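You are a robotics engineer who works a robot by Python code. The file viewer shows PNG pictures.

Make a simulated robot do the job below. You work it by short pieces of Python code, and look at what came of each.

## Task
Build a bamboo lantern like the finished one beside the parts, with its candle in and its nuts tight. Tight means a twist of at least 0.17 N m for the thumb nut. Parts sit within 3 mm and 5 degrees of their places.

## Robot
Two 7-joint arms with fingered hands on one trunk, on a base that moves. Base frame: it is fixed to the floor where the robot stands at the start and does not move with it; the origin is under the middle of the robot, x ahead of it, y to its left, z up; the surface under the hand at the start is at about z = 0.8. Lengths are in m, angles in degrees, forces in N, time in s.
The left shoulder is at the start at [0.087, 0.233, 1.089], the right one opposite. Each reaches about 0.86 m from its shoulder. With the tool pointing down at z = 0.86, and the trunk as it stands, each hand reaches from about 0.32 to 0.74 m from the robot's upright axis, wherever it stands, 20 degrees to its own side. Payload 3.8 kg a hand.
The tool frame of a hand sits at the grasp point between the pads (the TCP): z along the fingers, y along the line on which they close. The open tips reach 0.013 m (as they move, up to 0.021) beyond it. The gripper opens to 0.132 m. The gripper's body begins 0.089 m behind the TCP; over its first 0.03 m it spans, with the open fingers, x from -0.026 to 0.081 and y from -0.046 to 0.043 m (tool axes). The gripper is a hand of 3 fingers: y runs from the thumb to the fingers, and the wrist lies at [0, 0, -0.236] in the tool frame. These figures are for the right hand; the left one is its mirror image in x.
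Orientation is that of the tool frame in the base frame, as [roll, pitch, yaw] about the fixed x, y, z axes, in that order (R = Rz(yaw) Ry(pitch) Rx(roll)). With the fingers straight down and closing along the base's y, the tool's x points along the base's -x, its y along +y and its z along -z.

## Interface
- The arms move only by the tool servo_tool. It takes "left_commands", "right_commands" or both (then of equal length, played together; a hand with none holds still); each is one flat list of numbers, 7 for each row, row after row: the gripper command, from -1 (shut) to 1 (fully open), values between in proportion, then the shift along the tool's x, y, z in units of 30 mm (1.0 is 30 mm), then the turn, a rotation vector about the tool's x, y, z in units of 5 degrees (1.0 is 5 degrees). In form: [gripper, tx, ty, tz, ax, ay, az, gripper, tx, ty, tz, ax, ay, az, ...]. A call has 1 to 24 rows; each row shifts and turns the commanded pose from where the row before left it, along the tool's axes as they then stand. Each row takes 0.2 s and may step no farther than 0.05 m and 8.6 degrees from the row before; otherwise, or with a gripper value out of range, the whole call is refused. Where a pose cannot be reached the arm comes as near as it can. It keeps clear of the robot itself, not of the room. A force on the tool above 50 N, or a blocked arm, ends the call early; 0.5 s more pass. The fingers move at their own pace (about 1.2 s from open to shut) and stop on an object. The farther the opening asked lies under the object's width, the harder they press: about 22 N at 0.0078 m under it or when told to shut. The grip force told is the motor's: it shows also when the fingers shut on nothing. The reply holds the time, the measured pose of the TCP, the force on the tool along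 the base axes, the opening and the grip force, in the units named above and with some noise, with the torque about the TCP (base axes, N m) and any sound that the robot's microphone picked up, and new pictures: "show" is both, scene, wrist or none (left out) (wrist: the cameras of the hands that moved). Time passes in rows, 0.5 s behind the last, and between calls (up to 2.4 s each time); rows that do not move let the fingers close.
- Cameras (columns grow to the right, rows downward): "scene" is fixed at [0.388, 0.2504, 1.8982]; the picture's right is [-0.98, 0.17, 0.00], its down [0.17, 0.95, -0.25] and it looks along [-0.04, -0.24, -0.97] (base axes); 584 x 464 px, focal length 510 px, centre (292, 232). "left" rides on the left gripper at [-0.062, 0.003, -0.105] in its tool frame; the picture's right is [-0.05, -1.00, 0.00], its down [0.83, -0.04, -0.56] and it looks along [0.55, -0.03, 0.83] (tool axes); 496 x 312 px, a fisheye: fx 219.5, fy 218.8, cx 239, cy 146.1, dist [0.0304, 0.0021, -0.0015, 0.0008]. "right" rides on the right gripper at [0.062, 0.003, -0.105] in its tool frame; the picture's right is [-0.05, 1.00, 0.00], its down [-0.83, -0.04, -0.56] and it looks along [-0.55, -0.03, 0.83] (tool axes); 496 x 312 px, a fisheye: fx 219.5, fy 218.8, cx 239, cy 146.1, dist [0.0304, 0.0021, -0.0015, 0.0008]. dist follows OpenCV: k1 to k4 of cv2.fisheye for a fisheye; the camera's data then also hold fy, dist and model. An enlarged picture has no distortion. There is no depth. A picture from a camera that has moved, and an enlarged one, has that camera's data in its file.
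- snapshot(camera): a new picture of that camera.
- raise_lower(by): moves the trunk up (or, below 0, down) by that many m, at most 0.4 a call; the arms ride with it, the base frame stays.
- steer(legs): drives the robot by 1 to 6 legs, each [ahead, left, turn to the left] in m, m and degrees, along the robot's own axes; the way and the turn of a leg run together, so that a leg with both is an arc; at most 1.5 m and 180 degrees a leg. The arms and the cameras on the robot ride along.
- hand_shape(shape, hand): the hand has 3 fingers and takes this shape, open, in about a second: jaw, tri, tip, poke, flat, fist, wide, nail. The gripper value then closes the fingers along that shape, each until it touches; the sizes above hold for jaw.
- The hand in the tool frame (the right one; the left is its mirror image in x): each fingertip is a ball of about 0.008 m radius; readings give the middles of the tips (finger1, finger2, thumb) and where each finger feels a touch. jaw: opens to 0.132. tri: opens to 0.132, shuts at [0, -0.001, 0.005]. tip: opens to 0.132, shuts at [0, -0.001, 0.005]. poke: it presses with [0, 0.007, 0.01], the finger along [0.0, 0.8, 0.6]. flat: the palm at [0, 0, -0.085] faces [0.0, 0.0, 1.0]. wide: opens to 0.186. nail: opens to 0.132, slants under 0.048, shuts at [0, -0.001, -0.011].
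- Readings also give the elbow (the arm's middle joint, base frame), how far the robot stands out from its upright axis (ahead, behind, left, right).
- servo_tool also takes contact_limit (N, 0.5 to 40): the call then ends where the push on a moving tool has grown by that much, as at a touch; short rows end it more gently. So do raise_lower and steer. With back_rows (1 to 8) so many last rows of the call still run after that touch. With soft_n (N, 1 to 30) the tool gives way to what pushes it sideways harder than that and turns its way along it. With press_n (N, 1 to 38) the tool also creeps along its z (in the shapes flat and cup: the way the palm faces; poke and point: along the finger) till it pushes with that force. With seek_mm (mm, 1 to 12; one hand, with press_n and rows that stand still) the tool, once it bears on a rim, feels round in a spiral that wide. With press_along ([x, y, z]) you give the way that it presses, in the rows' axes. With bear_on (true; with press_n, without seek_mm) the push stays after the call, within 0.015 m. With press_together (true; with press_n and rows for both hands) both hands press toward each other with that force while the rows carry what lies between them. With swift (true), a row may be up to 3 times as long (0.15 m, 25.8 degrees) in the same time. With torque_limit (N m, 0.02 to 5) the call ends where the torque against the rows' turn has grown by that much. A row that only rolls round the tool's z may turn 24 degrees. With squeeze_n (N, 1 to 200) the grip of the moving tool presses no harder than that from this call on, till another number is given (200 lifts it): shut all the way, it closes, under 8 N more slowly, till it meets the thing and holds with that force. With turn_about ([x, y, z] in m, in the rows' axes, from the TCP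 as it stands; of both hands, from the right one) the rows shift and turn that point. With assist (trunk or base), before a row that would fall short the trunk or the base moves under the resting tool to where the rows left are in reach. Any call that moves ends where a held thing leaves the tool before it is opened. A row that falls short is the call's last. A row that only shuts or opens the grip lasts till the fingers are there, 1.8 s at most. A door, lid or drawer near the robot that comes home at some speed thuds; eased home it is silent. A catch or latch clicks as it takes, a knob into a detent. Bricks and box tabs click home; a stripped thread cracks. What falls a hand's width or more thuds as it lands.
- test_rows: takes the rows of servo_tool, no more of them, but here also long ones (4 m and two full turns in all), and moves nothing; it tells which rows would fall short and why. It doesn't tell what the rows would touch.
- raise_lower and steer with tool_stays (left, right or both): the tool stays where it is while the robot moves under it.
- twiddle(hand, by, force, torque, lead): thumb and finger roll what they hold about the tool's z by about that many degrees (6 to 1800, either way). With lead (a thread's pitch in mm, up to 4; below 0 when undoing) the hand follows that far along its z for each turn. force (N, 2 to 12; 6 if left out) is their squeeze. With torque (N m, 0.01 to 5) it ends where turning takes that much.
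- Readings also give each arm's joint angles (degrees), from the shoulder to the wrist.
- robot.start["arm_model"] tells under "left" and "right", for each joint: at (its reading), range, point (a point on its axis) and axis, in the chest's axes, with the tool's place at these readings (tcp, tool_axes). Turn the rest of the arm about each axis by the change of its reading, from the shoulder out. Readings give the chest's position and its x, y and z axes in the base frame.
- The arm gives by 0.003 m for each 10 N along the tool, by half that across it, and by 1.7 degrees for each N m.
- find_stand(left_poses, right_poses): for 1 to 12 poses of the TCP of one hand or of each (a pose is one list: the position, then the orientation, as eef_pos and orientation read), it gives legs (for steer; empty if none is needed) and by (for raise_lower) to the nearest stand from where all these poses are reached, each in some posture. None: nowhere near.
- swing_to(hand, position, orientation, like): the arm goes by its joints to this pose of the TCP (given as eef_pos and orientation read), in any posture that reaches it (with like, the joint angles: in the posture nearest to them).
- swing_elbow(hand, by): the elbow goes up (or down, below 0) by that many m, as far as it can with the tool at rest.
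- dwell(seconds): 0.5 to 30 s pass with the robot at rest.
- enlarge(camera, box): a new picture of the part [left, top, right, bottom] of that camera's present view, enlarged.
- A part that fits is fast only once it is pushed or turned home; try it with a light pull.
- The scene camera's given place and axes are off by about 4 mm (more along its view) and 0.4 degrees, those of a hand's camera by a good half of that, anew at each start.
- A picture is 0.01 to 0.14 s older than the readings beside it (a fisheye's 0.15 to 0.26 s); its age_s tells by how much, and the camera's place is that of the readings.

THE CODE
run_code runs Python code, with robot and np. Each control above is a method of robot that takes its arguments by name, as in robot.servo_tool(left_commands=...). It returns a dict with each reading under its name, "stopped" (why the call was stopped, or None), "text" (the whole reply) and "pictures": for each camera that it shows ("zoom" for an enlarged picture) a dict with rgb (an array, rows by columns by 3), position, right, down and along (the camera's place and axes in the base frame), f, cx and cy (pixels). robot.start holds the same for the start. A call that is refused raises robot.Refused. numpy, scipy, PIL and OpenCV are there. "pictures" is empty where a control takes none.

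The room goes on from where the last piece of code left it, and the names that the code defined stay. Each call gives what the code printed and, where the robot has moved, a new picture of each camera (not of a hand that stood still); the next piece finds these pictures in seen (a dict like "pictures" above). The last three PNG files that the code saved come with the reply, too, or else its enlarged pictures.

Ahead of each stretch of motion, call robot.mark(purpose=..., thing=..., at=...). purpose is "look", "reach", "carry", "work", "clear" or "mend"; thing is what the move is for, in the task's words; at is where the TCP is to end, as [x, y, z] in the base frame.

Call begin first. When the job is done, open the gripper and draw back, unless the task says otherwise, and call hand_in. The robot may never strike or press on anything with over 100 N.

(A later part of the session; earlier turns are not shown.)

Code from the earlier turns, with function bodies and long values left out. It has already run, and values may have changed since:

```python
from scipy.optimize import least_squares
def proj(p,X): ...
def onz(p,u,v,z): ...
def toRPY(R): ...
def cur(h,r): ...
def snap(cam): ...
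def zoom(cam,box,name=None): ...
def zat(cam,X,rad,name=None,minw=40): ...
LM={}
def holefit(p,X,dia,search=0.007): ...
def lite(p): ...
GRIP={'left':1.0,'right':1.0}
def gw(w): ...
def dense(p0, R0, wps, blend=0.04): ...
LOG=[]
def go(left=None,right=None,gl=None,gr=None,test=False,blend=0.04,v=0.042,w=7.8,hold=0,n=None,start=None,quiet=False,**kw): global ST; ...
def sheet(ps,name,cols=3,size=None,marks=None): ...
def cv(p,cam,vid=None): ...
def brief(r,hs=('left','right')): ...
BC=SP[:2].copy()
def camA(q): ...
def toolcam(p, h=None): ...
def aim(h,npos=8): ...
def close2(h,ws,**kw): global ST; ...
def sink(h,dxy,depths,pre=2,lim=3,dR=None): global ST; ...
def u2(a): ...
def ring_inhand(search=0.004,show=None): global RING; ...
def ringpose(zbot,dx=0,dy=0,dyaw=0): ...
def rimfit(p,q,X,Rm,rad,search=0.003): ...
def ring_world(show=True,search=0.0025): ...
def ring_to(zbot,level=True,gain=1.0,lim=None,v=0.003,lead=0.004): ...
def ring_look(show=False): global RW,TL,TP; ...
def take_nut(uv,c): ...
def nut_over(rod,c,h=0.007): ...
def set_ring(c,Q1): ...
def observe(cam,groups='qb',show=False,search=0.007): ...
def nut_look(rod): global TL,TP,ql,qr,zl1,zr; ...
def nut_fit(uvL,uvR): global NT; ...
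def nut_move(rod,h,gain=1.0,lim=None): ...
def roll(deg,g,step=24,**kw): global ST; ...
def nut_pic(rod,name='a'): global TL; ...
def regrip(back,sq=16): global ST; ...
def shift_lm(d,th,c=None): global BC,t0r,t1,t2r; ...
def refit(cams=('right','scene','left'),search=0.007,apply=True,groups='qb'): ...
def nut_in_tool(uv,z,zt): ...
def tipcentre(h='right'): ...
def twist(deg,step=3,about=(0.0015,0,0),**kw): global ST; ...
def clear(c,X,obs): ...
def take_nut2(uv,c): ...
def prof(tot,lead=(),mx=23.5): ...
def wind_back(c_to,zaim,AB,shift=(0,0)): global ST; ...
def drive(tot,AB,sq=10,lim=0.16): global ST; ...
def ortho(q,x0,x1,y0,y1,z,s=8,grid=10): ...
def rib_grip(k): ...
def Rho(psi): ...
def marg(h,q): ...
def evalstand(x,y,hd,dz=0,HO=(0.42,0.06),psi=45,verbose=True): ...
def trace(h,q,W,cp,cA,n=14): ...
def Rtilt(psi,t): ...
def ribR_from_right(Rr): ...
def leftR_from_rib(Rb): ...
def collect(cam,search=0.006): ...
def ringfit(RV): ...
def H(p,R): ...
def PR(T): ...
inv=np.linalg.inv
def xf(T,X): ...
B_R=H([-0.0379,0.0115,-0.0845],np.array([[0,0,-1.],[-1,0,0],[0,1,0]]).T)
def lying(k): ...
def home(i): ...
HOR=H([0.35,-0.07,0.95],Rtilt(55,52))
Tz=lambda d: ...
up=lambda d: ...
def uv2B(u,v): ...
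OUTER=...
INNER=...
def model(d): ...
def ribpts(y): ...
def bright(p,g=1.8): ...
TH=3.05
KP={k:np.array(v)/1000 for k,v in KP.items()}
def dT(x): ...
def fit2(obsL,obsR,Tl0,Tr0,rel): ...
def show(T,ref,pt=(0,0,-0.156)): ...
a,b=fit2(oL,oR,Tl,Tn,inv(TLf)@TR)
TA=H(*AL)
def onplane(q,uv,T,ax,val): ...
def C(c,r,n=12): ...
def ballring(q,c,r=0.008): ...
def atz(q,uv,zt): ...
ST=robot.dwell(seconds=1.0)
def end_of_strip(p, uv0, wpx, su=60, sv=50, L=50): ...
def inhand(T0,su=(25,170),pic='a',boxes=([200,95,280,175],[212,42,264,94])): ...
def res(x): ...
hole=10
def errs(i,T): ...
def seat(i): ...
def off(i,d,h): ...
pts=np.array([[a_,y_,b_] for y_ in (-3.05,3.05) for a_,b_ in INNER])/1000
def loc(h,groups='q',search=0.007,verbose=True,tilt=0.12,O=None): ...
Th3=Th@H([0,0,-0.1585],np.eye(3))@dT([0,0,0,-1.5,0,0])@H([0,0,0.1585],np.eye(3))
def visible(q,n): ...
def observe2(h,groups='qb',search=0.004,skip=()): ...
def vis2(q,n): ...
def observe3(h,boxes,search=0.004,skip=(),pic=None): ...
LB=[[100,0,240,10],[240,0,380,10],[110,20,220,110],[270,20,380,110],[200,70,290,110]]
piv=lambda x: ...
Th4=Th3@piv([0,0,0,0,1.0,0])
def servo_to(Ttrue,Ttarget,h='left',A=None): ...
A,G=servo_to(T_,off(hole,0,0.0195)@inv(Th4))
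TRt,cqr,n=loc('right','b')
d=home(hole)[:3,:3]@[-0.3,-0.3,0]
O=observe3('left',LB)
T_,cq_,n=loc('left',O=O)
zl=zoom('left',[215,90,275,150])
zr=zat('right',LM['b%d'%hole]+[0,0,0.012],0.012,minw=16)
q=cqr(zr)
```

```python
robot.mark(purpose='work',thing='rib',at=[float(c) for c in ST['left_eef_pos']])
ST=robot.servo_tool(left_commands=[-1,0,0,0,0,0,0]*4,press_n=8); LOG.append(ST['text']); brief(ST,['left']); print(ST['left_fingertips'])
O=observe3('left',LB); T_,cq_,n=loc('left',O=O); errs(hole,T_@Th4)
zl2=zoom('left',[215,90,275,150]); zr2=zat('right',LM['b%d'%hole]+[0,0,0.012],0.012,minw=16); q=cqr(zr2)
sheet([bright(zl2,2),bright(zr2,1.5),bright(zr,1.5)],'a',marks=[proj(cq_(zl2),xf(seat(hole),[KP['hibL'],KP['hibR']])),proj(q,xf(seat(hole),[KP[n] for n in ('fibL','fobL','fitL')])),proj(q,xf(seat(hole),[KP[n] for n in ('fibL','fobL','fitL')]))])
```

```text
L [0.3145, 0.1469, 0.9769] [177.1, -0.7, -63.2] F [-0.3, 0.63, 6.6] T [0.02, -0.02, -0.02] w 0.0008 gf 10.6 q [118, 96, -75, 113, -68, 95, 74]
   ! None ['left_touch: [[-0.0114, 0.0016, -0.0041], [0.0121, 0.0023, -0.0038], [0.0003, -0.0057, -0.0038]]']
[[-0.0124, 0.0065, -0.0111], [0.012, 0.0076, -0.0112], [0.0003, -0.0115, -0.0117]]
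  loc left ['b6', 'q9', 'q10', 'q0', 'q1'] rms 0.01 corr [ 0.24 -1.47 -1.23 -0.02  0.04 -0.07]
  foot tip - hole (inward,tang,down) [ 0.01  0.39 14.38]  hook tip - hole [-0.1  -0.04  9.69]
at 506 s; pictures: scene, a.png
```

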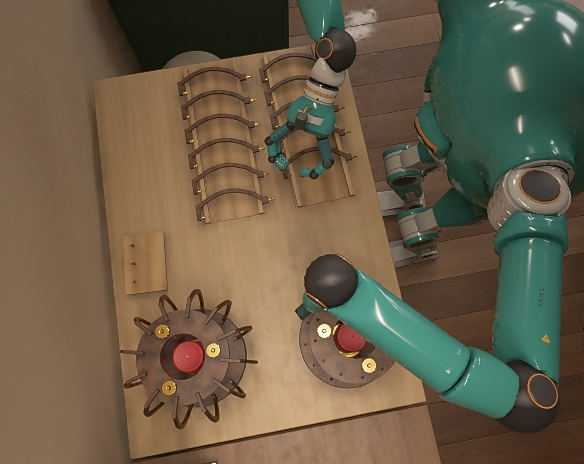

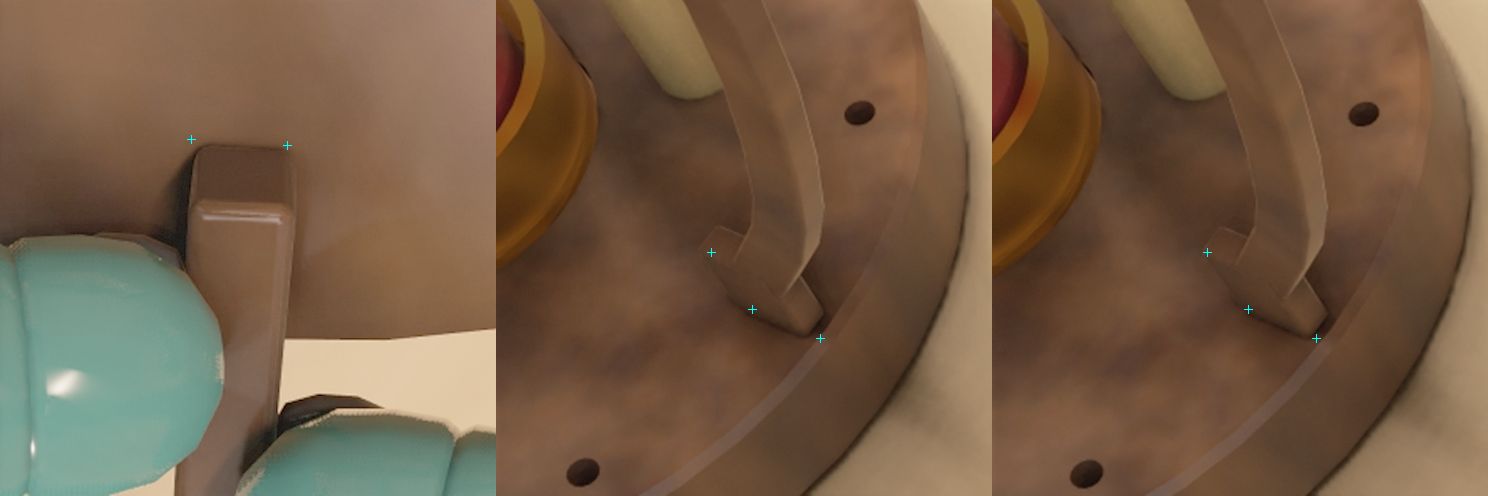

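```python
A=aim('left',8); print(A[0],ST['left_eef_pos'])
ST=robot.servo_tool(left_commands=[-1,0,0,-1.2/30,0,0,0]*4+[-1,0,0,0,0,0,0]*2); LOG.append(ST['text']); brief(ST,['left']); print(ST['left_fingertips'])
O=observe3('left',LB); T_,cq_,n=loc('left',O=O); errs(hole,T_@Th4)
TRt,cqr,n=loc('right','b')
zl2=zoom('left',[215,90,275,150]); zr2=zat('right',LM['b%d'%hole]+[0,0,0.012],0.012,minw=16); q=cqr(zr2)
sheet([bright(zl2,2),bright(zr2,1.5)],'a',marks=[proj(cq_(zl2),xf(seat(hole),[KP['hibL'],KP['hibR']])),proj(q,xf(seat(hole),[KP[n] for n in ('fibL','fobL','fitL')]))])
```

```text
[0.3145 0.1465 0.9739] [0.3145, 0.1469, 0.9769]
L [0.3148, 0.146, 0.9782] [177.0, -0.6, -63.3] F [-0.09, -0.32, -0.39] T [0.0, 0.01, 0.01] w 0.0001 gf 9.7 q [118, 96, -75, 113, -68, 96, 74]
   ! None ['left_touch: [[-0.0121, 0.0022, -0.0043], [0.0119, 0.0022, -0.0038], [-0.0005, -0.0044, -0.0041]]']
[[-0.0124, 0.0065, -0.0111], [0.012, 0.0076, -0.0112], [0.0003, -0.0115, -0.0117]]
  loc left ['b6', 'q9', 'b2', 'q1', 'q10', 'q0'] rms 0.02 corr [ 0.9  -1.03 -1.69  0.06  0.1  -0.08]
  foot tip - hole (inward,tang,down) [ 0.41 -0.29 13.16]  hook tip - hole [-0.   -0.27  8.44]
  loc right ['b0', 'b1', 'b6', 'b7', 'b8', 'b9', 'b11'] rms 0.03 corr [ 1.07  1.93 -0.35  0.03  0.06 -0.06]
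at 508 s; pictures: scene, a.png
```

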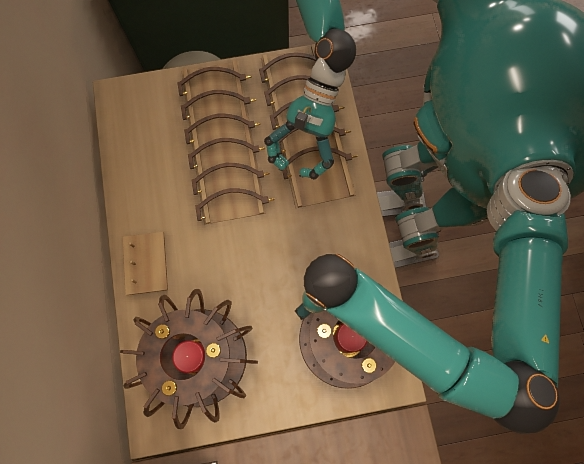

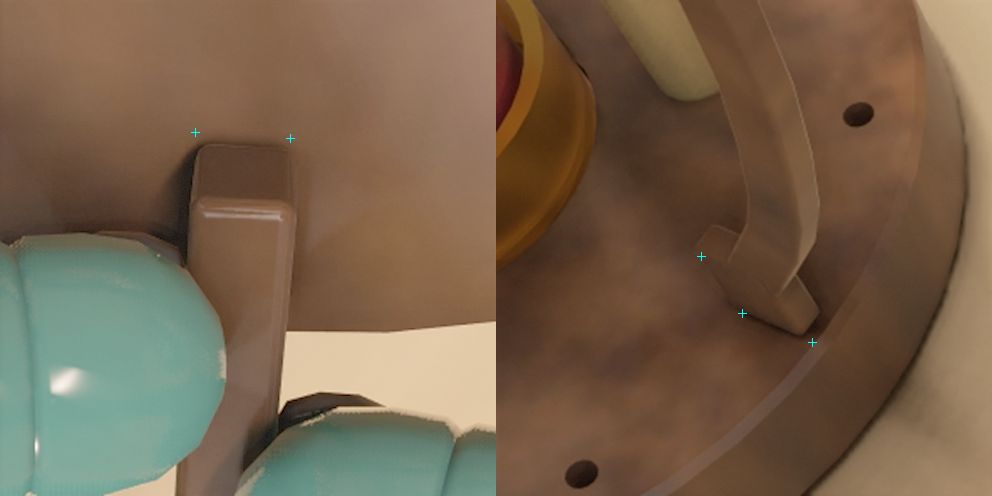

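```python
ST=robot.servo_tool(left_commands=[-1,0,0,2.0/30,0,0,0]*2+[-1,0,0,0,0,0,0]*4,press_n=20); LOG.append(ST['text']); brief(ST,['left']); print(ST['left_fingertips'])
O=observe3('left',LB); T_,cq_,n=loc('left',O=O); errs(hole,T_@Th4)
TRt,cqr,n=loc('right','b')
zl3=zoom('left',[215,90,275,150]); zr3=zat('right',LM['b%d'%hole]+[0,0,0.012],0.012,minw=16); q=cqr(zr3)
sheet([bright(zl3,2),bright(zr3,1.5)],'a',marks=[proj(cq_(zl3),xf(seat(hole),[KP['hibL'],KP['hibR']])),proj(q,xf(seat(hole),[KP[n] for n in ('fibL','fobL','fitL')]))])
```

```text
L [0.3146, 0.146, 0.974] [177.4, -0.8, -63.2] F [-1.5, 1.73, 19.58] T [0.0, -0.09, -0.01] w 0.0039 gf 10.4 q [118, 96, -75, 114, -68, 95, 74]
   ! None ['left_touch: [[-0.011, 0.0011, -0.0075], [0.0117, 0.0018, -0.0068], [0.0, -0.0049, -0.0059]]']
[[-0.0121, 0.0074, -0.012], [0.0118, 0.0072, -0.0112], [0.0006, -0.0112, -0.0132]]
  loc left ['b6', 'q9', 'b2', 'q1', 'q10', 'q0'] rms 0.02 corr [ 1.1  -0.14 -1.31  0.01  0.12 -0.08]
  foot tip - hole (inward,tang,down) [-1.02  1.11 16.69]  hook tip - hole [-0.45 -0.24 12.07]
  loc right ['b0', 'b6', 'b7', 'b8', 'b9', 'b10', 'b11'] rms 0.83 corr [ 1.35  1.09  1.4  -0.08  0.08  0.07]
at 509 s; pictures: scene, left, a.png
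```

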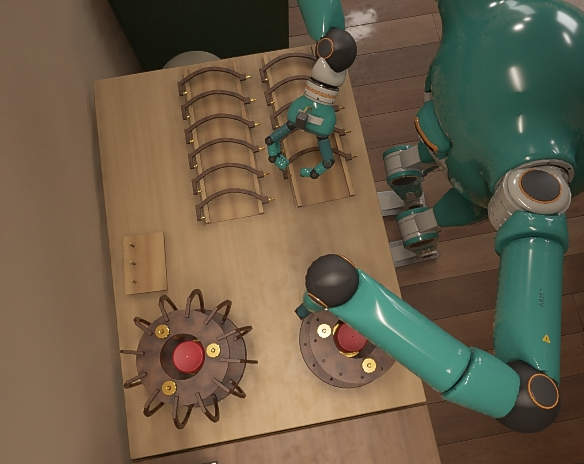

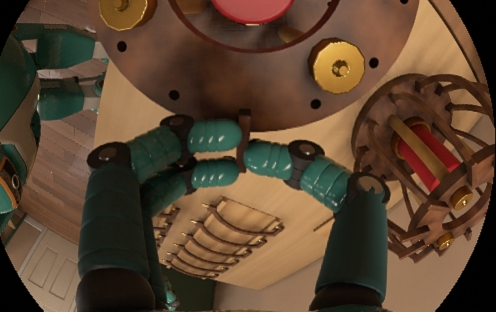

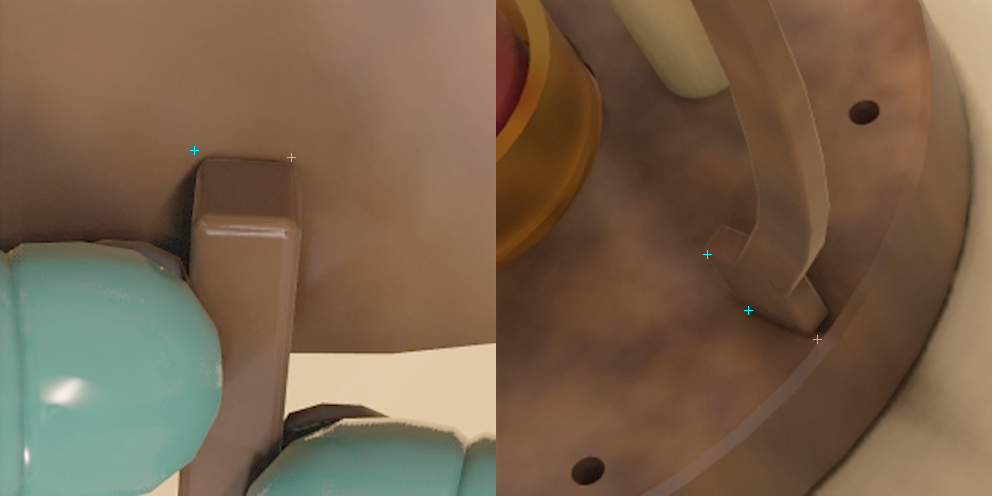

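```python
def flip(p): q=dict(p); q['rgb']=np.ascontiguousarray(np.asarray(p['rgb'])[::-1,::-1]); return q
def boxat(X,half):
    f=toolcam(snap('left'),'left'); uv=proj(f,X).mean(0); return [uv[0]-half,uv[1]-half,uv[0]+half,uv[1]+half]
KP['hoL']=np.array([-16.95,-TH,-160.5])/1000; KP['hoR']=np.array([-16.95,TH,-160.5])/1000
def ribfit(T0,sh=60,sf=120,sv=50,outer=True,foot=True,pic='a',sz=3.0,hints={}):
    zh=zoom('left',boxat(xf(T0,[KP['hibL'],KP['hoR']]),42)); zf=zoom('left',boxat(xf(T0,[KP['fibL'],KP['fibR']]),30)); ob=[]; mk=[[],[]]; ok=True
    items=[(0,zh,'hibL','hibR',sh,False)]+([(0,zh,'hoL','hoR',sh,True)] if outer else [])+([(1,zf,'fibL','fibR',sf,False)] if foot else [])
    for k,z_,a_,b_,s_,fl in items:
        uv=proj(toolcam(z_),xf(T0,[KP[a_],KP[b_]])); w=np.linalg.norm(uv[1]-uv[0]); c=np.array(hints.get(a_,uv.mean(0)),float); N=z_['rgb'].shape[0]
        s1,s2=(8,8) if a_ in hints else (s_,sv)
        if fl: l,r,sc=end_of_strip(flip(z_),N-c,w,su=s1,sv=s2,L=40); l,r=N-r,N-l
        else: l,r,sc=end_of_strip(z_,c,w+2,su=s1,sv=s2,L=45)
        ob.append((z_,(KP[a_]+KP[b_])/2,(l+r)/2)); mk[k]+=[l,r]; print('  ',a_,((l+r)/2).round(0),'w %d/%d sc %.0f'%(r[0]-l[0],w,sc),end=';'); ok&=sc>26
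    mk_=lambda x:T0@H([0,0,-0.156],np.eye(3))@dT(x)@H([0,0,0.156],np.eye(3))
    s=least_squares(lambda x:np.r_[np.concatenate([proj(toolcam(z_),xf(mk_(x),X))[0]-uv for z_,X,uv in ob]),x[2]/sz,x[3:]/3],np.zeros(6)); T=mk_(s.x)
    print('\n   -> d',s.x.round(2),'foot tip',((xf(T,KP['fp'])-xf(T0,KP['fp']))*1000).round(1))
    Mh=xf(T,[KP[n] for n in ('hitL','hitR','fitL','fitR')])
    ribfit.pics=[bright(zh),bright(zf)]; ribfit.marks=[np.vstack(mk[0]+[proj(toolcam(zh),Mh[:2])]),np.vstack(mk[1]+[proj(toolcam(zf),Mh[2:])])]
    if pic: sheet(ribfit.pics,pic,marks=ribfit.marks)
    return T,s.x,ok
# clearance of the carried rib
cl=np.array([[(a1+a2)/2,0,(b1+b2)/2] for (a1,b1),(a2,b2) in zip(OUTER,INNER)]); 
def dens(P,n=4): return np.vstack([np.linspace(a_,b_,n,endpoint=False) for a_,b_ in zip(P[:-1],P[1:])]+[P[-1:]])
RP=np.vstack([dens(cl),dens(np.array([[-13,0,-156.],[15,0,-156]]),6),dens(np.array([[14,0,-152.],[14,0,-144]]),2),dens(np.array([[-2,0,-10.],[0,0,12]]),5),[[-7,0,-3],[3,0,-3]]])/1000
DONE=[10]
def clearance(T,skip=None):
    X=xf(T,RP); r=np.hypot(*(X[:,:2]-BC).T); z_=X[:,2]; out={}
    cyl=lambda r,R_,z0,z1:np.hypot(np.maximum(r-R_,0),np.maximum(np.maximum(z0-z_,z_-z1),0)).min()-0.004
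    out['ring']=cyl(r,0.0815,0.9646,0.9746); out['base']=cyl(r,0.096,0.8,0.8224); out['core']=cyl(r,0.068,0.8,0.989)
    out['model']=cyl(np.hypot(X[:,0]-0.588,X[:,1]-0.214),0.129,0.8,0.99); out['table']=z_.min()-0.824
    out['ribs']=min([np.linalg.norm(X[:,None]-xf(seat(i),RP)[None],axis=2).min()-0.009 for i in DONE if i!=skip]+[1])
    return out
def pathcheck(A,W,Th,blend):
    X,Rs,U=dense(A[0],A[1],W,blend); worst={}
    for j in range(0,len(X),3):
        for k,v in clearance(H(X[j],Rs[j].as_matrix())@Th).items(): worst[k]=min(worst.get(k,9),v)
    print('  clear mm',{k:int(round(v*1000)) for k,v in worst.items()}); return worst
# rib at the hand-over, in the left arm's aim coordinates
RH_=TA@a@H([0,0.0015,0.0028],np.eye(3))
B_L2=piv([0,0,0,3.0,0,0])@H([-0.0012,0,-0.1459],np.array([[-1.,0,0],[0,-1,0],[0,0,1]]).T)
print(xf(inv(B_L2),[[0,0,-0.1575],KP['fp']])*1000, xf(Th4,[[0,0,-0.1575],KP['fp']])*1000)
ROFF=np.array([0.0009,0,-0.0003])
def pickpose(k): return H(ROFF,np.eye(3))@lying(k)@B_R
```

```text
[[ -1.2     -0.0523 -11.6014]
 [ -1.2     -9.0855 160.7621]] [[ -1.7718   0.0658  -3.9004]
 [ -3.3371  -9.7886 168.411 ]]
at 509 s; pictures: none, as the robot has not moved
```

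```python
PRE=RH_@B_L2@Tz(-0.02); WAIT=RH_@B_L2@Tz(-0.06); print(PRE[:3,3],toRPY(PRE[:3,:3]))
robot.mark(purpose='clear',thing='rib',at=[float(c) for c in WAIT[:3,3]])
ST=robot.servo_tool(left_commands=[gw(0.022),0,0,-4/30,0,0,0]); GRIP['left']=gw(0.022); brief(ST,['left'])
O=observe3('left',LB); T_,cq_,n=loc('left',O=O)
zl3=zoom('left',[205,90,285,170]); Mh=xf(seat(hole),[KP[n] for n in ('hibL','hibR','hitL','hitR','hotL','hotR')])
sheet([bright(zl3,2)],'b',marks=[proj(cq_(zl3),Mh)])
pk=pickpose(7)
robot.mark(purpose='reach',thing='rib',at=[float(c) for c in pk[:3,3]])
AL=aim('left',4); AR=aim('right',4)
WL=[(AL[0]+[0,0,0.045],AL[1]),PR(WAIT)]; WR=[PR(up(0.05)@pk),PR(up(0.018)@pk)]
if go(left=WL,right=WR+[PR(pk)],test=True,start={'left':AL,'right':AR},blend=0.02):
    go(left=WL,right=WR+[PR(pk)],gl=gw(0.026),gr=gw(0.024),start={'left':AL,'right':AR},blend=0.02,v=0.03)
    z0=zoom('right',[195,95,290,180])
    close2('right',[0.012,0.0],squeeze_n=9)
zz=zoom('right',[100,0,340,260]); sheet([z0,zz],'a',marks=[None,proj(toolcam(zz),xf(inv(B_R),ribpts(-3.1)))])
```

```text
[ 0.3442 -0.0172  1.0218] [139.4786   1.6466 -33.9238]
L [0.3164, 0.1474, 0.9691] [177.0, -0.6, -63.3] F [-0.1, 0.0, 0.2] T [0.01, 0.0, 0.04] w 0.0117 gf 0.1 q [117, 96, -75, 114, -68, 94, 74]
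  loc left ['b6', 'q9', 'b2', 'q10', 'q0'] rms 0.19 corr [ 1.81  0.76 -1.16  0.08  0.18 -0.07]
13 rows: ['every row is in reach']
L [0.36, 0.0023, 1.0524] [139.5, 1.6, -33.8] F [-0.3, -0.9, 0.3] T [-0.01, 0.01, -0.02] w 0.0248 gf 0.0 q [120, 74, -73, 81, -36, 98, 101]
R [0.267, -0.2031, 0.8042] [-179.9, 0.0, 1.9] F [0.5, 0.0, 0.0] T [0.01, 0.02, 0.0] w 0.0252 gf 0.0 q [120, 47, -93, 119, -89, 72, 4]
   err left [ 0.6 -1.5  0.2] [-0.01 -0.05  0.12] rows 14
   err right [ 0.3 -0.  -1. ] [0.1 0.  0. ] rows 14
R [0.2669, -0.2031, 0.8043] [-179.8, 0.0, 1.9] F [-0.1, 0.18, 0.03] T [0.0, -0.03, -0.05] w 0.0051 gf 9.0 q [120, 47, -93, 119, -89, 72, 4]
   ! None ['right_touch: [[0.0109, 0.003, -0.0109], [-0.0096, 0.0043, -0.0109], [0.0016, -0.005, -0.0125]]']
   tips [[0.0123, 0.0097, -0.0111], [-0.0119, 0.0097, -0.0114], [0.0001, -0.0123, -0.0128]]
at 515 s; pictures: scene, right, left, b.png, a.png
```

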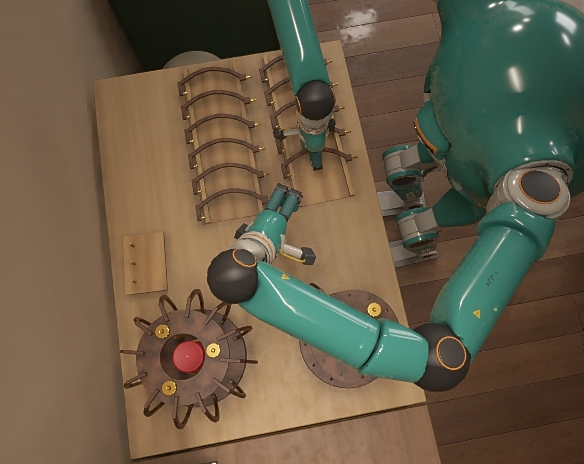

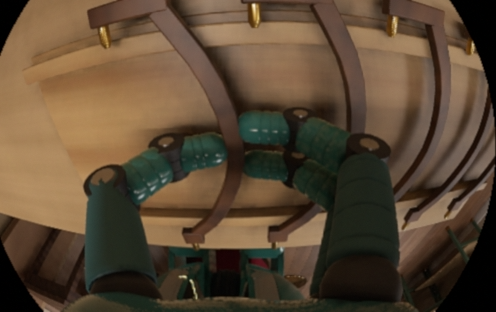

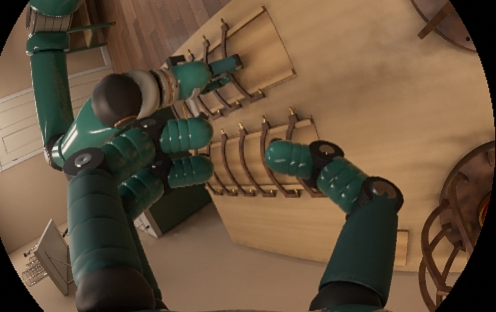

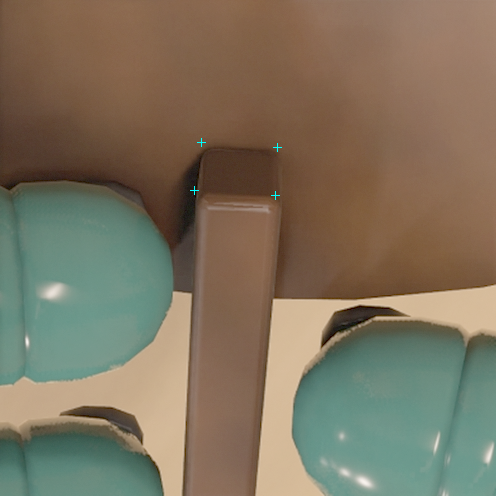

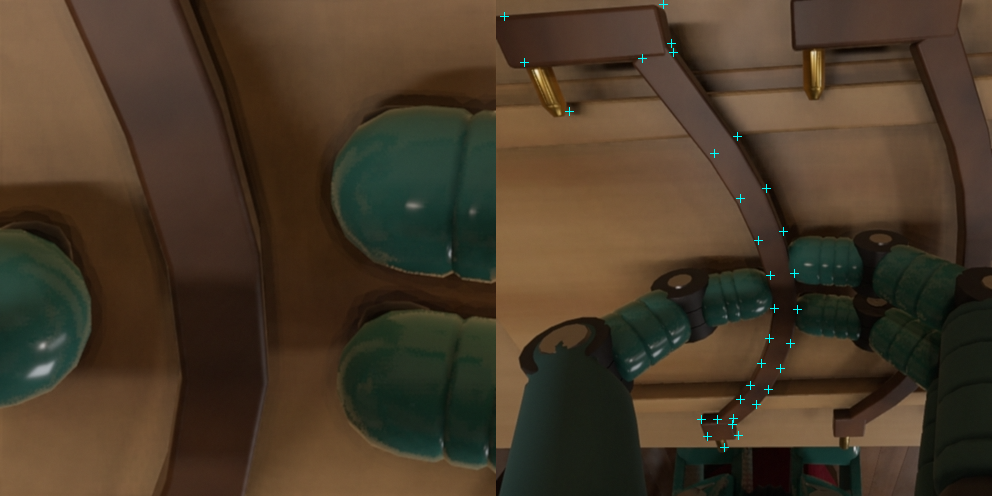

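```python
robot.mark(purpose='carry',thing='rib',at=[float(c) for c in HOR[:3,3]])
AR=aim('right',4); AL=aim('left',4)
WR=[(AR[0]+[0,0,0.035],AR[1]),PR(HOR)]; WL=[PR(PRE)]
go(left=WL,right=WR,gl=gw(0.026),start={'left':AL,'right':AR},blend=0.025,w=7.5,hold=1)
TA=H(*aim('left',8)); T0=inv(TA)@RH_
Tp,x,ok=ribfit(T0,pic=None)
zr1=zoom('right',[70,0,180,60]); sheet(ribfit.pics+[bright(zr1)],'a',marks=ribfit.marks+[proj(toolcam(zr1),xf(b,ribpts(-3.05)))])
```

```text
L [0.3441, -0.017, 1.0226] [139.5, 1.6, -33.8] F [0.4, 0.2, -0.1] T [0.03, -0.02, 0.02] w 0.0248 gf 0.0 q [118, 75, -76, 89, -37, 91, 102]
R [0.3501, -0.0684, 0.9489] [-179.9, -51.9, 54.8] F [0.3, 0.2, 0.2] T [0.0, 0.01, 0.05] w 0.0047 gf 8.8 q [122, 53, -85, 126, -131, 47, -23]
   ! None ['right_touch: [[0.011, 0.0026, -0.0111], [-0.0096, 0.0037, -0.011], [0.0007, -0.0044, -0.0117]]']
   err left [-0.1  0.2  0.8] [-0.01 -0.05  0.12] rows 14
   err right [ 0.1  1.6 -1.1] [-0.05  0.11 -0.12] rows 14
   hibL [233.  60.] w 63/62 sc 33;   hoL [216. 410.] w 58/56 sc 43;   fibL [233. 248.] w 39/36 sc 42;
   -> d [ 2.17 -2.56 -1.63 -0.37  0.3  -0.75] foot tip [[-3.1  1.5 -1.6]]
at 518 s; pictures: scene, right, left, a.png
```

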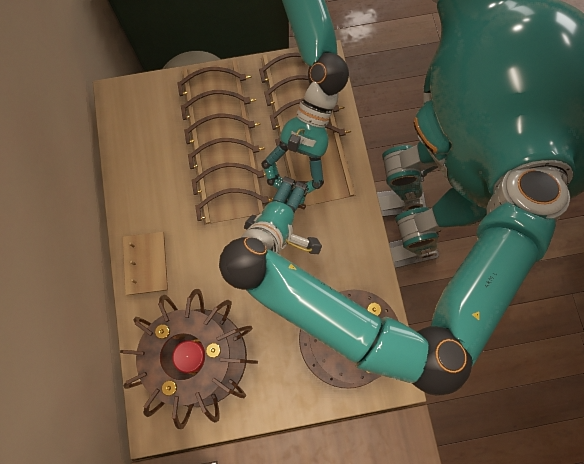

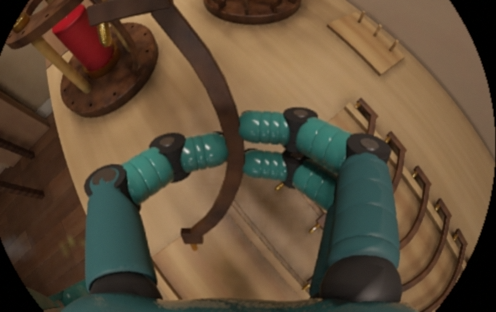

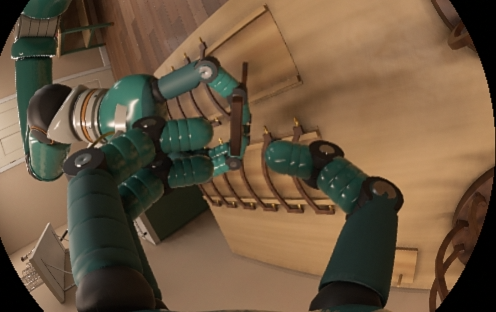

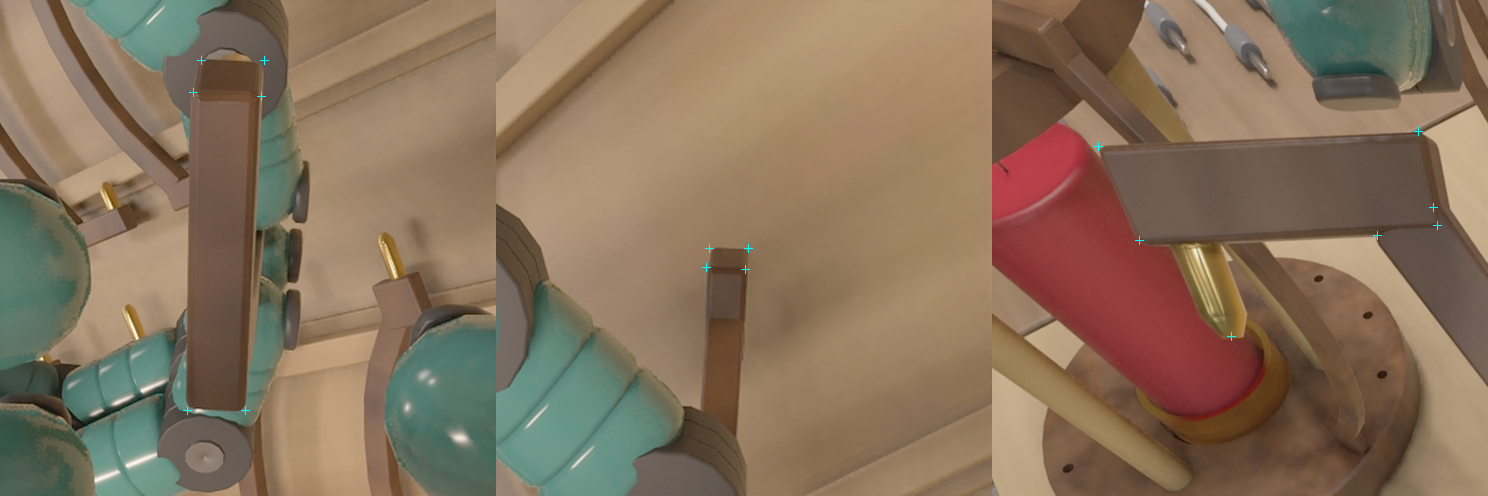

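```python
for yy in (-0.013,-0.017,-0.021): print((onplane(toolcam(zr1),(1358-992,108),b,1,yy)*1000).round(1))
print('nail by left fit',(xf(inv(Tp),[0.012,0.016,-0.0035])*1000).round(1))
TR=H(*cur('right',ST)); TLf=H(*cur('left',ST)); E=inv(b)@inv(TR)@TLf; print('nail by readings',(xf(E,[0.012,0.016,-0.0035])*1000).round(1))
print('hook top in tool',xf(Tp,[0,0,-0.1605])*1000, 'T0',xf(T0,[0,0,-0.1605])*1000)
```

```text
[ -13.9  -13.  -160.8]
[ -15.3  -17.  -160. ]
[ -16.6  -21.  -159.3]
nail by left fit [[ -15.2  -12.8 -169.2]]
nail by readings [[ -14.6  -13.9 -170.4]]
hook top in tool [[-3.3915  2.964   4.3288]] T0 [[-1.2398  0.2888  5.8223]]
at 518 s; pictures: none, as the robot has not moved
```

```python
RH_=TA@Tp
robot.mark(purpose='reach',thing='rib',at=[float(c) for c in (RH_@B_L2)[:3,3]])
G=TA@Tp@B_L2
go(left=[PR(G@Tz(-0.010)),PR(G)],start={'left':PR(TA)},v=0.007,blend=0.004,hold=1)
TN=inv(B_L2)
Tq,x,ok=ribfit(TN,sh=30,pic=None)
zr1=zoom('right',[70,0,180,60]); sheet(ribfit.pics+[bright(zr1)],'a',marks=ribfit.marks+[proj(toolcam(zr1),xf(b,ribpts(-3.05)))])
```

```text
L [0.3338, -0.0288, 1.0087] [139.9, 2.2, -33.4] F [-0.3, -0.8, 0.1] T [-0.02, -0.03, -0.06] w 0.0248 gf 0.1 q [117, 75, -76, 93, -37, 88, 104]
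   ! None ['right_touch: [[0.0108, 0.0029, -0.0118], [-0.0098, 0.0044, -0.011], [0.0008, -0.0055, -0.0121]]']
   err left [-0.5 -1.4 -0.8] [-0.05 -0.14  0.11] rows 6
   hibL [285.  48.] w 77/73 sc 34;   hoL [256. 426.] w 66/65 sc 34;   fibL [253. 250.] w 41/40 sc 42;
   -> d [0.13 1.91 1.49 0.44 0.52 0.07] foot tip [[-1.7 -0.7  1.4]]
at 520 s; pictures: scene, left, a.png
```

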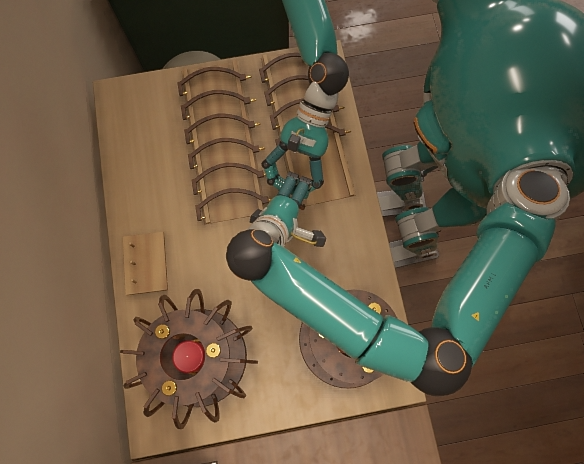

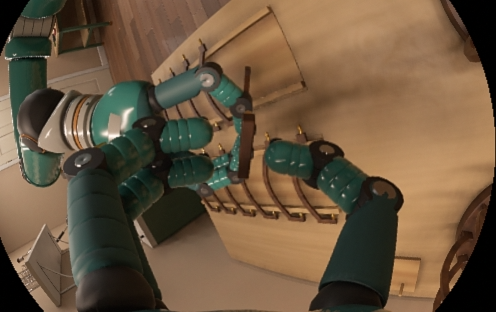

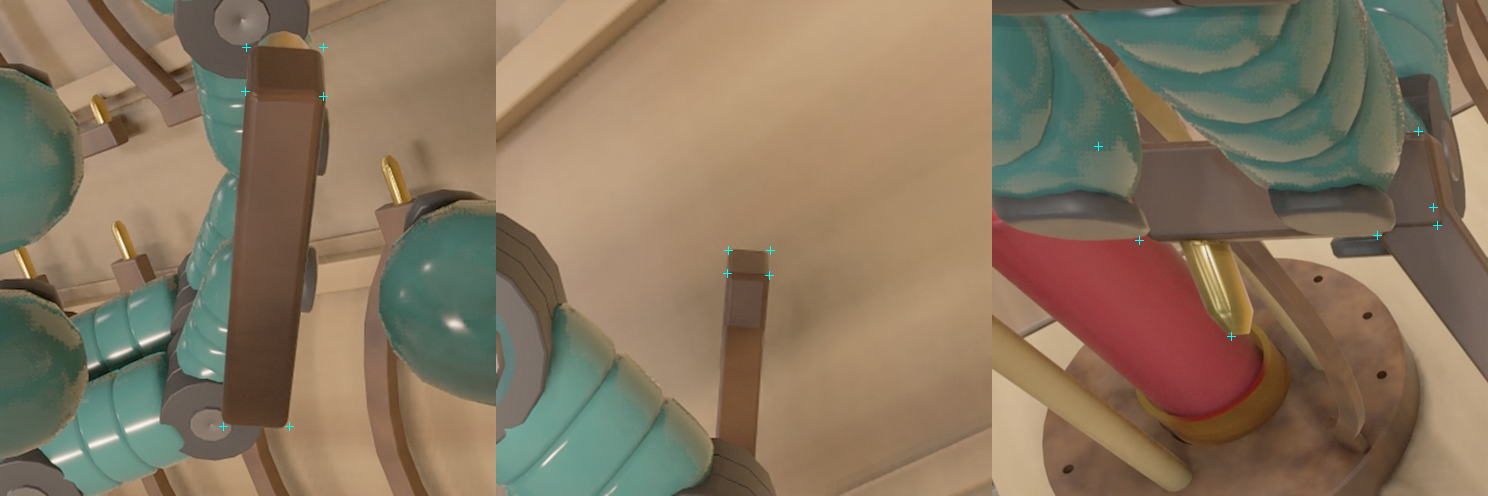

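```python
def take_over(x):
    global ST
    d=TN[:3,:3]@np.array(x[:3])+[0,-0.2,0.3]
    ST=robot.servo_tool(left_commands=[gw(0.02),d[0]/30,d[1]/30,d[2]/30,0,0,0]+[gw(0.012),0,0,0,0,0,0]+[-1,0,0,0,0,0,0],squeeze_n=10); GRIP['left']=-1; LOG.append(ST['text']); brief(ST); print(ST['left_fingertips'])
take_over(x)
Tq,x,ok=ribfit(TN,sh=30,pic=None,outer=False,sz=0.01); p1=ribfit.pics; m1=ribfit.marks
zr1=zoom('right',[70,0,180,60])
if ST['left_gripper_width']>0.002 and ST['left_finger_force']>7:
    robot.mark(purpose='clear',thing='rib',at=[float(c) for c in (HOR@Tz(-0.04))[:3,3]])
    g=gw(0.026)
    ST=robot.servo_tool(right_commands=[g,0,0,0,0,0,0]+[g,0,0,-0.3,0,0,0]+[g,0,0,-0.6,0,0,0]+[g,0,0,-0.4,0,0,0]); GRIP['right']=g; LOG.append(ST['text']); brief(ST); print(ST['left_fingertips'])
    Th,x,ok=ribfit(TN,sh=30,pic=None,outer=False,sz=0.01)
    zr2=zoom('right',[125,0,205,50])
    sheet(p1+[bright(zr1)]+ribfit.pics+[bright(zr2)],'a',marks=m1+[None]+ribfit.marks+[None])
```

```text
L [0.335, -0.0278, 1.0079] [139.8, 2.2, -33.5] F [-0.02, 0.08, 0.24] T [-0.01, -0.02, 0.01] w 0.0025 gf 9.7 q [117, 75, -76, 93, -37, 88, 103]
R [0.35, -0.0688, 0.9494] [-179.9, -51.9, 54.7] F [0.04, 0.11, -0.08] T [-0.03, -0.01, 0.03] w 0.0048 gf 9.3 q [122, 53, -85, 126, -131, 47, -23]
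   ! None ['left_touch: [[-0.0111, 0.0024, -0.0104], [0.0117, 0.0023, -0.0109], [0.0002, -0.0039, -0.0116]]', 'right_touch: [[0.0105, 0.0032, -0.0114], [-0.0104, 0.0037, -0.0104], [0.001, -0.0052, -0.0122]]']
[[-0.0126, 0.0081, -0.0109], [0.0124, 0.0082, -0.0111], [-0.0002, -0.0109, -0.0124]]
   hibL [264.  72.] w 78/73 sc 36;   fibL [232. 258.] w 42/40 sc 42;
   -> d [-1.48  0.27 -0.    0.97  0.8   0.08] foot tip [[-0.9  2.6  0.1]]
L [0.335, -0.0278, 1.0078] [139.8, 2.2, -33.5] F [-0.1, 0.3, 1.2] T [0.03, -0.04, 0.01] w 0.002 gf 9.7 q [117, 75, -76, 93, -37, 88, 103]
R [0.3319, -0.0951, 0.9729] [180.0, -52.0, 55.3] F [0.0, 0.0, -0.6] T [-0.01, 0.02, 0.01] w 0.0251 gf 0.0 q [124, 59, -84, 132, -127, 47, -24]
   ! None ['left_touch: [[-0.0121, 0.0015, -0.0111], [0.0108, 0.0019, -0.0116], [0.0001, -0.0042, -0.0121]]']
[[-0.0126, 0.0081, -0.0109], [0.0124, 0.0082, -0.0111], [-0.0002, -0.0109, -0.0124]]
   hibL [264.  70.] w 71/73 sc 30;   fibL [290. 238.] w 44/40 sc 43;
   -> d [-1.26  0.19 -0.   -2.18  1.94 -0.18] foot tip [[-4.5 -6.7 -0.6]]
at 524 s; pictures: scene, right, left, a.png
```

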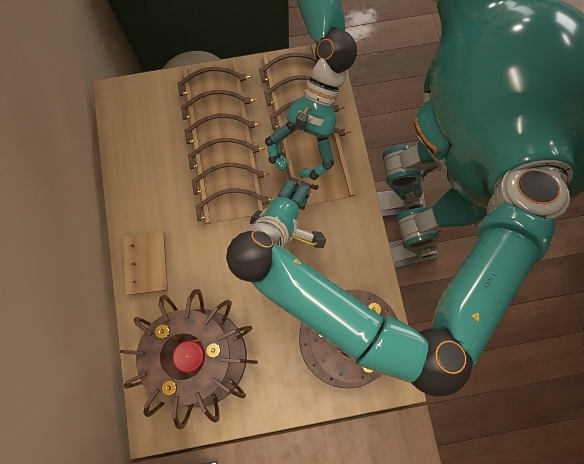

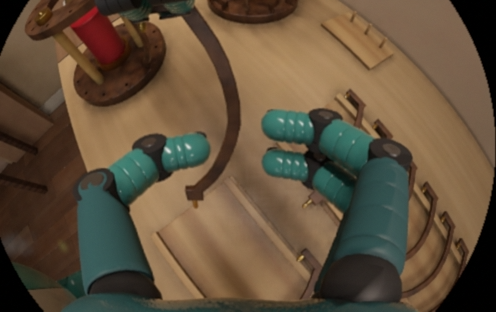

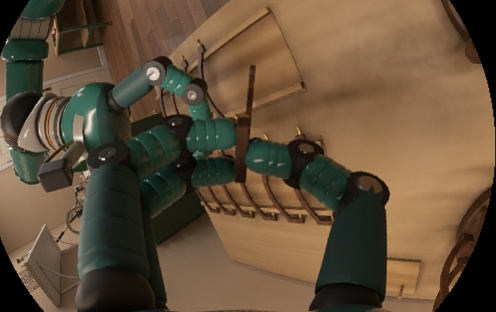

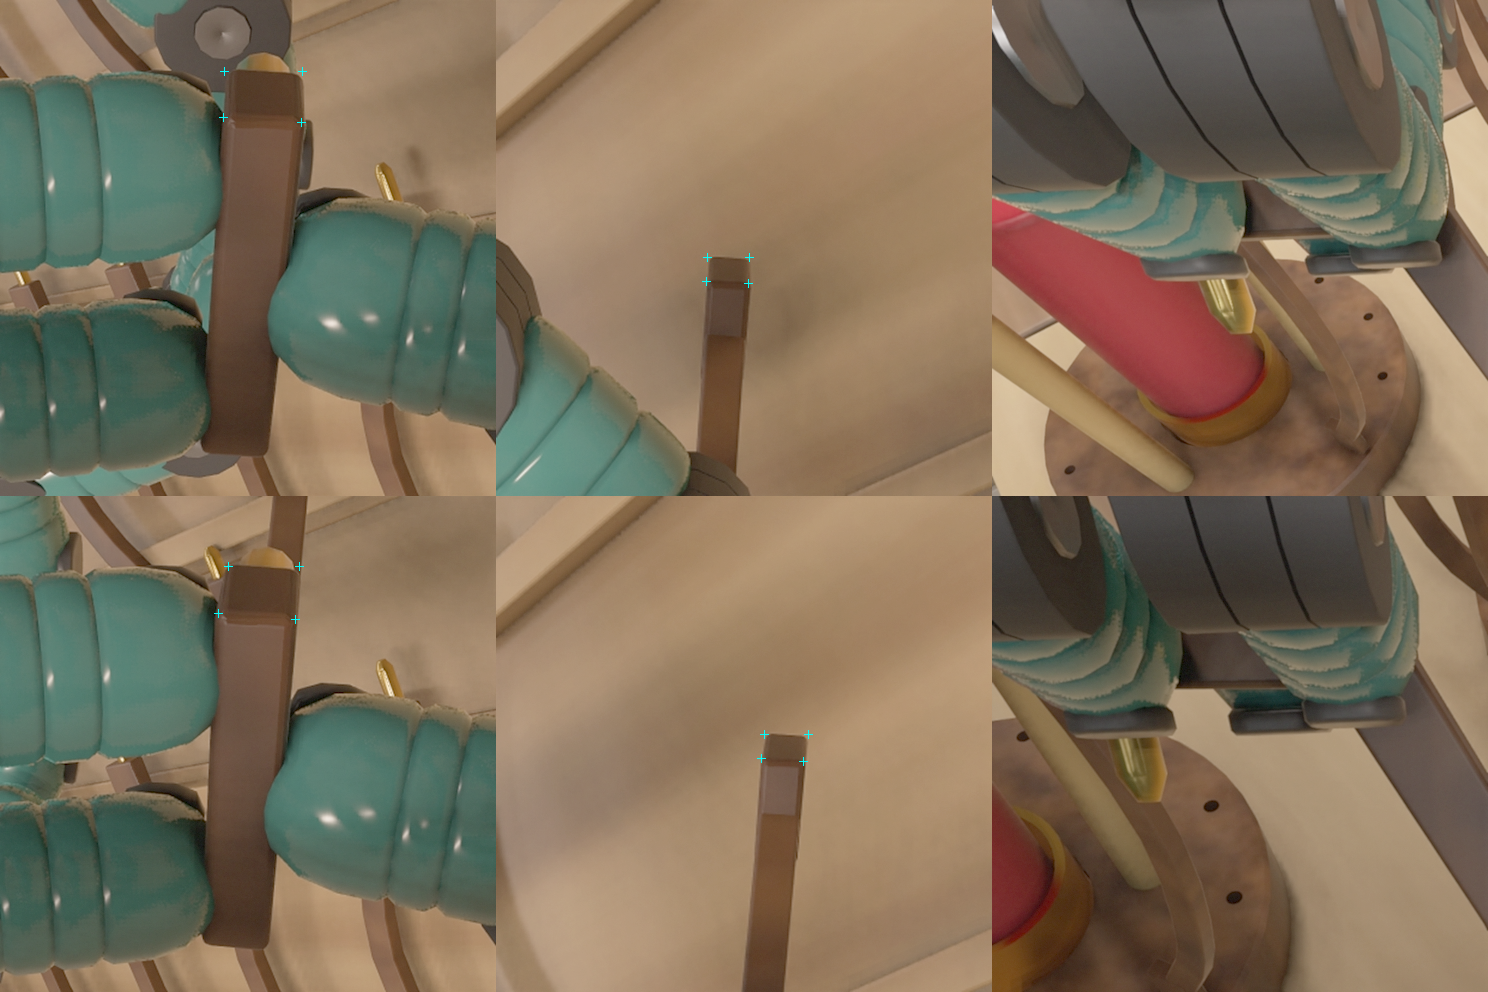

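```python
Th,x,ok=ribfit(TN,sh=30,pic=None,sz=2)
Tup=Th@piv([0,0,0,1.5,0,0])
hole=9; AL=aim('left',4)
robot.mark(purpose='carry',thing='rib',at=[float(c) for c in (seat(hole)@inv(Tup))[:3,3]])
WL=[PR(off(hole,0.09,0.035)@inv(Tup)),PR(off(hole,0.04,0.026)@inv(Tup))]
pathcheck(AL,WL,Tup,0.03)
if go(left=WL,test=True,start={'left':AL},blend=0.03): go(left=WL,start={'left':AL},v=0.025,w=6.5,blend=0.03,hold=1)
Th,x,ok=ribfit(TN,sh=30,pic=None,sz=2)
O=observe3('left',LB); T_,cq_,n=loc('left',O=O); errs(hole,T_@Th)
TRt,cqr,n=loc('right','b',search=0.004)
zr=zat('right',xf(T_@Th,KP['fibL'])[0],0.012,minw=16); q=cqr(zr)
sheet(ribfit.pics+[bright(zr,1.5)],'a',marks=ribfit.marks+[proj(q,xf(T_@Th,[KP[n] for n in ('fp','fibL','fobL','fitL')]))])
```

```text
hibL [264.  70.] w 71/73 sc 30;   hoL [237. 452.] w 66/65 sc 35;   fibL [290. 238.] w 44/40 sc 43;
   -> d [-0.43  0.27 -1.75 -2.15  1.77 -0.44] foot tip [[-4.9 -6.5 -2.3]]
  clear mm {'ring': 32, 'base': 30, 'core': 41, 'model': 200, 'table': 12, 'ribs': 49}
13 rows: ['every row is in reach']
L [0.2679, 0.0989, 0.9919] [176.7, -2.1, -93.2] F [0.7, 0.2, -0.2] T [-0.03, 0.0, 0.0] w 0.0019 gf 10.0 q [117, 94, -67, 123, -63, 98, 57]
   ! None ['left_touch: [[-0.0116, 0.0016, -0.0108], [0.0108, 0.0014, -0.0104], [0.0002, -0.0039, -0.012]]']
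   err left [-0.3 -0.3 -0.7] [-0.32 -0.16  0.33] rows 16
   hibL [262.  70.] w 77/73 sc 40;   hoL [240. 452.] w 61/65 sc 32;   fibL [281. 232.] w 44/40 sc 43;
   -> d [-0.37  0.32 -1.84 -1.67  2.03 -1.11] foot tip [[-5.7 -5.1 -2.3]]
Traceback (most recent call last):
  File "code241", line 9, in <module>
    O=observe3('left',LB); T_,cq_,n=loc('left',O=O); errs(hole,T_@Th)
                                    ~~~^^^^^^^^^^^^
  File "code226", line 15, in loc
    s=least_squares(res,np.zeros(6),loss='soft_l1',f_scale=2,x_scale='jac'); e=s.x
  File "code226", line 14, in res
    return np.r_[np.concatenate(r),e/np.r_[[0.005]*3,np.radians([tilt,tilt,0.5])]]
                 ~~~~~~~~~~~~~~^^^
ValueError: need at least one array to concatenate
at 528 s; pictures: scene, left, 3614_zoom.png, 3615_zoom.png, 3616_zoom.png
```

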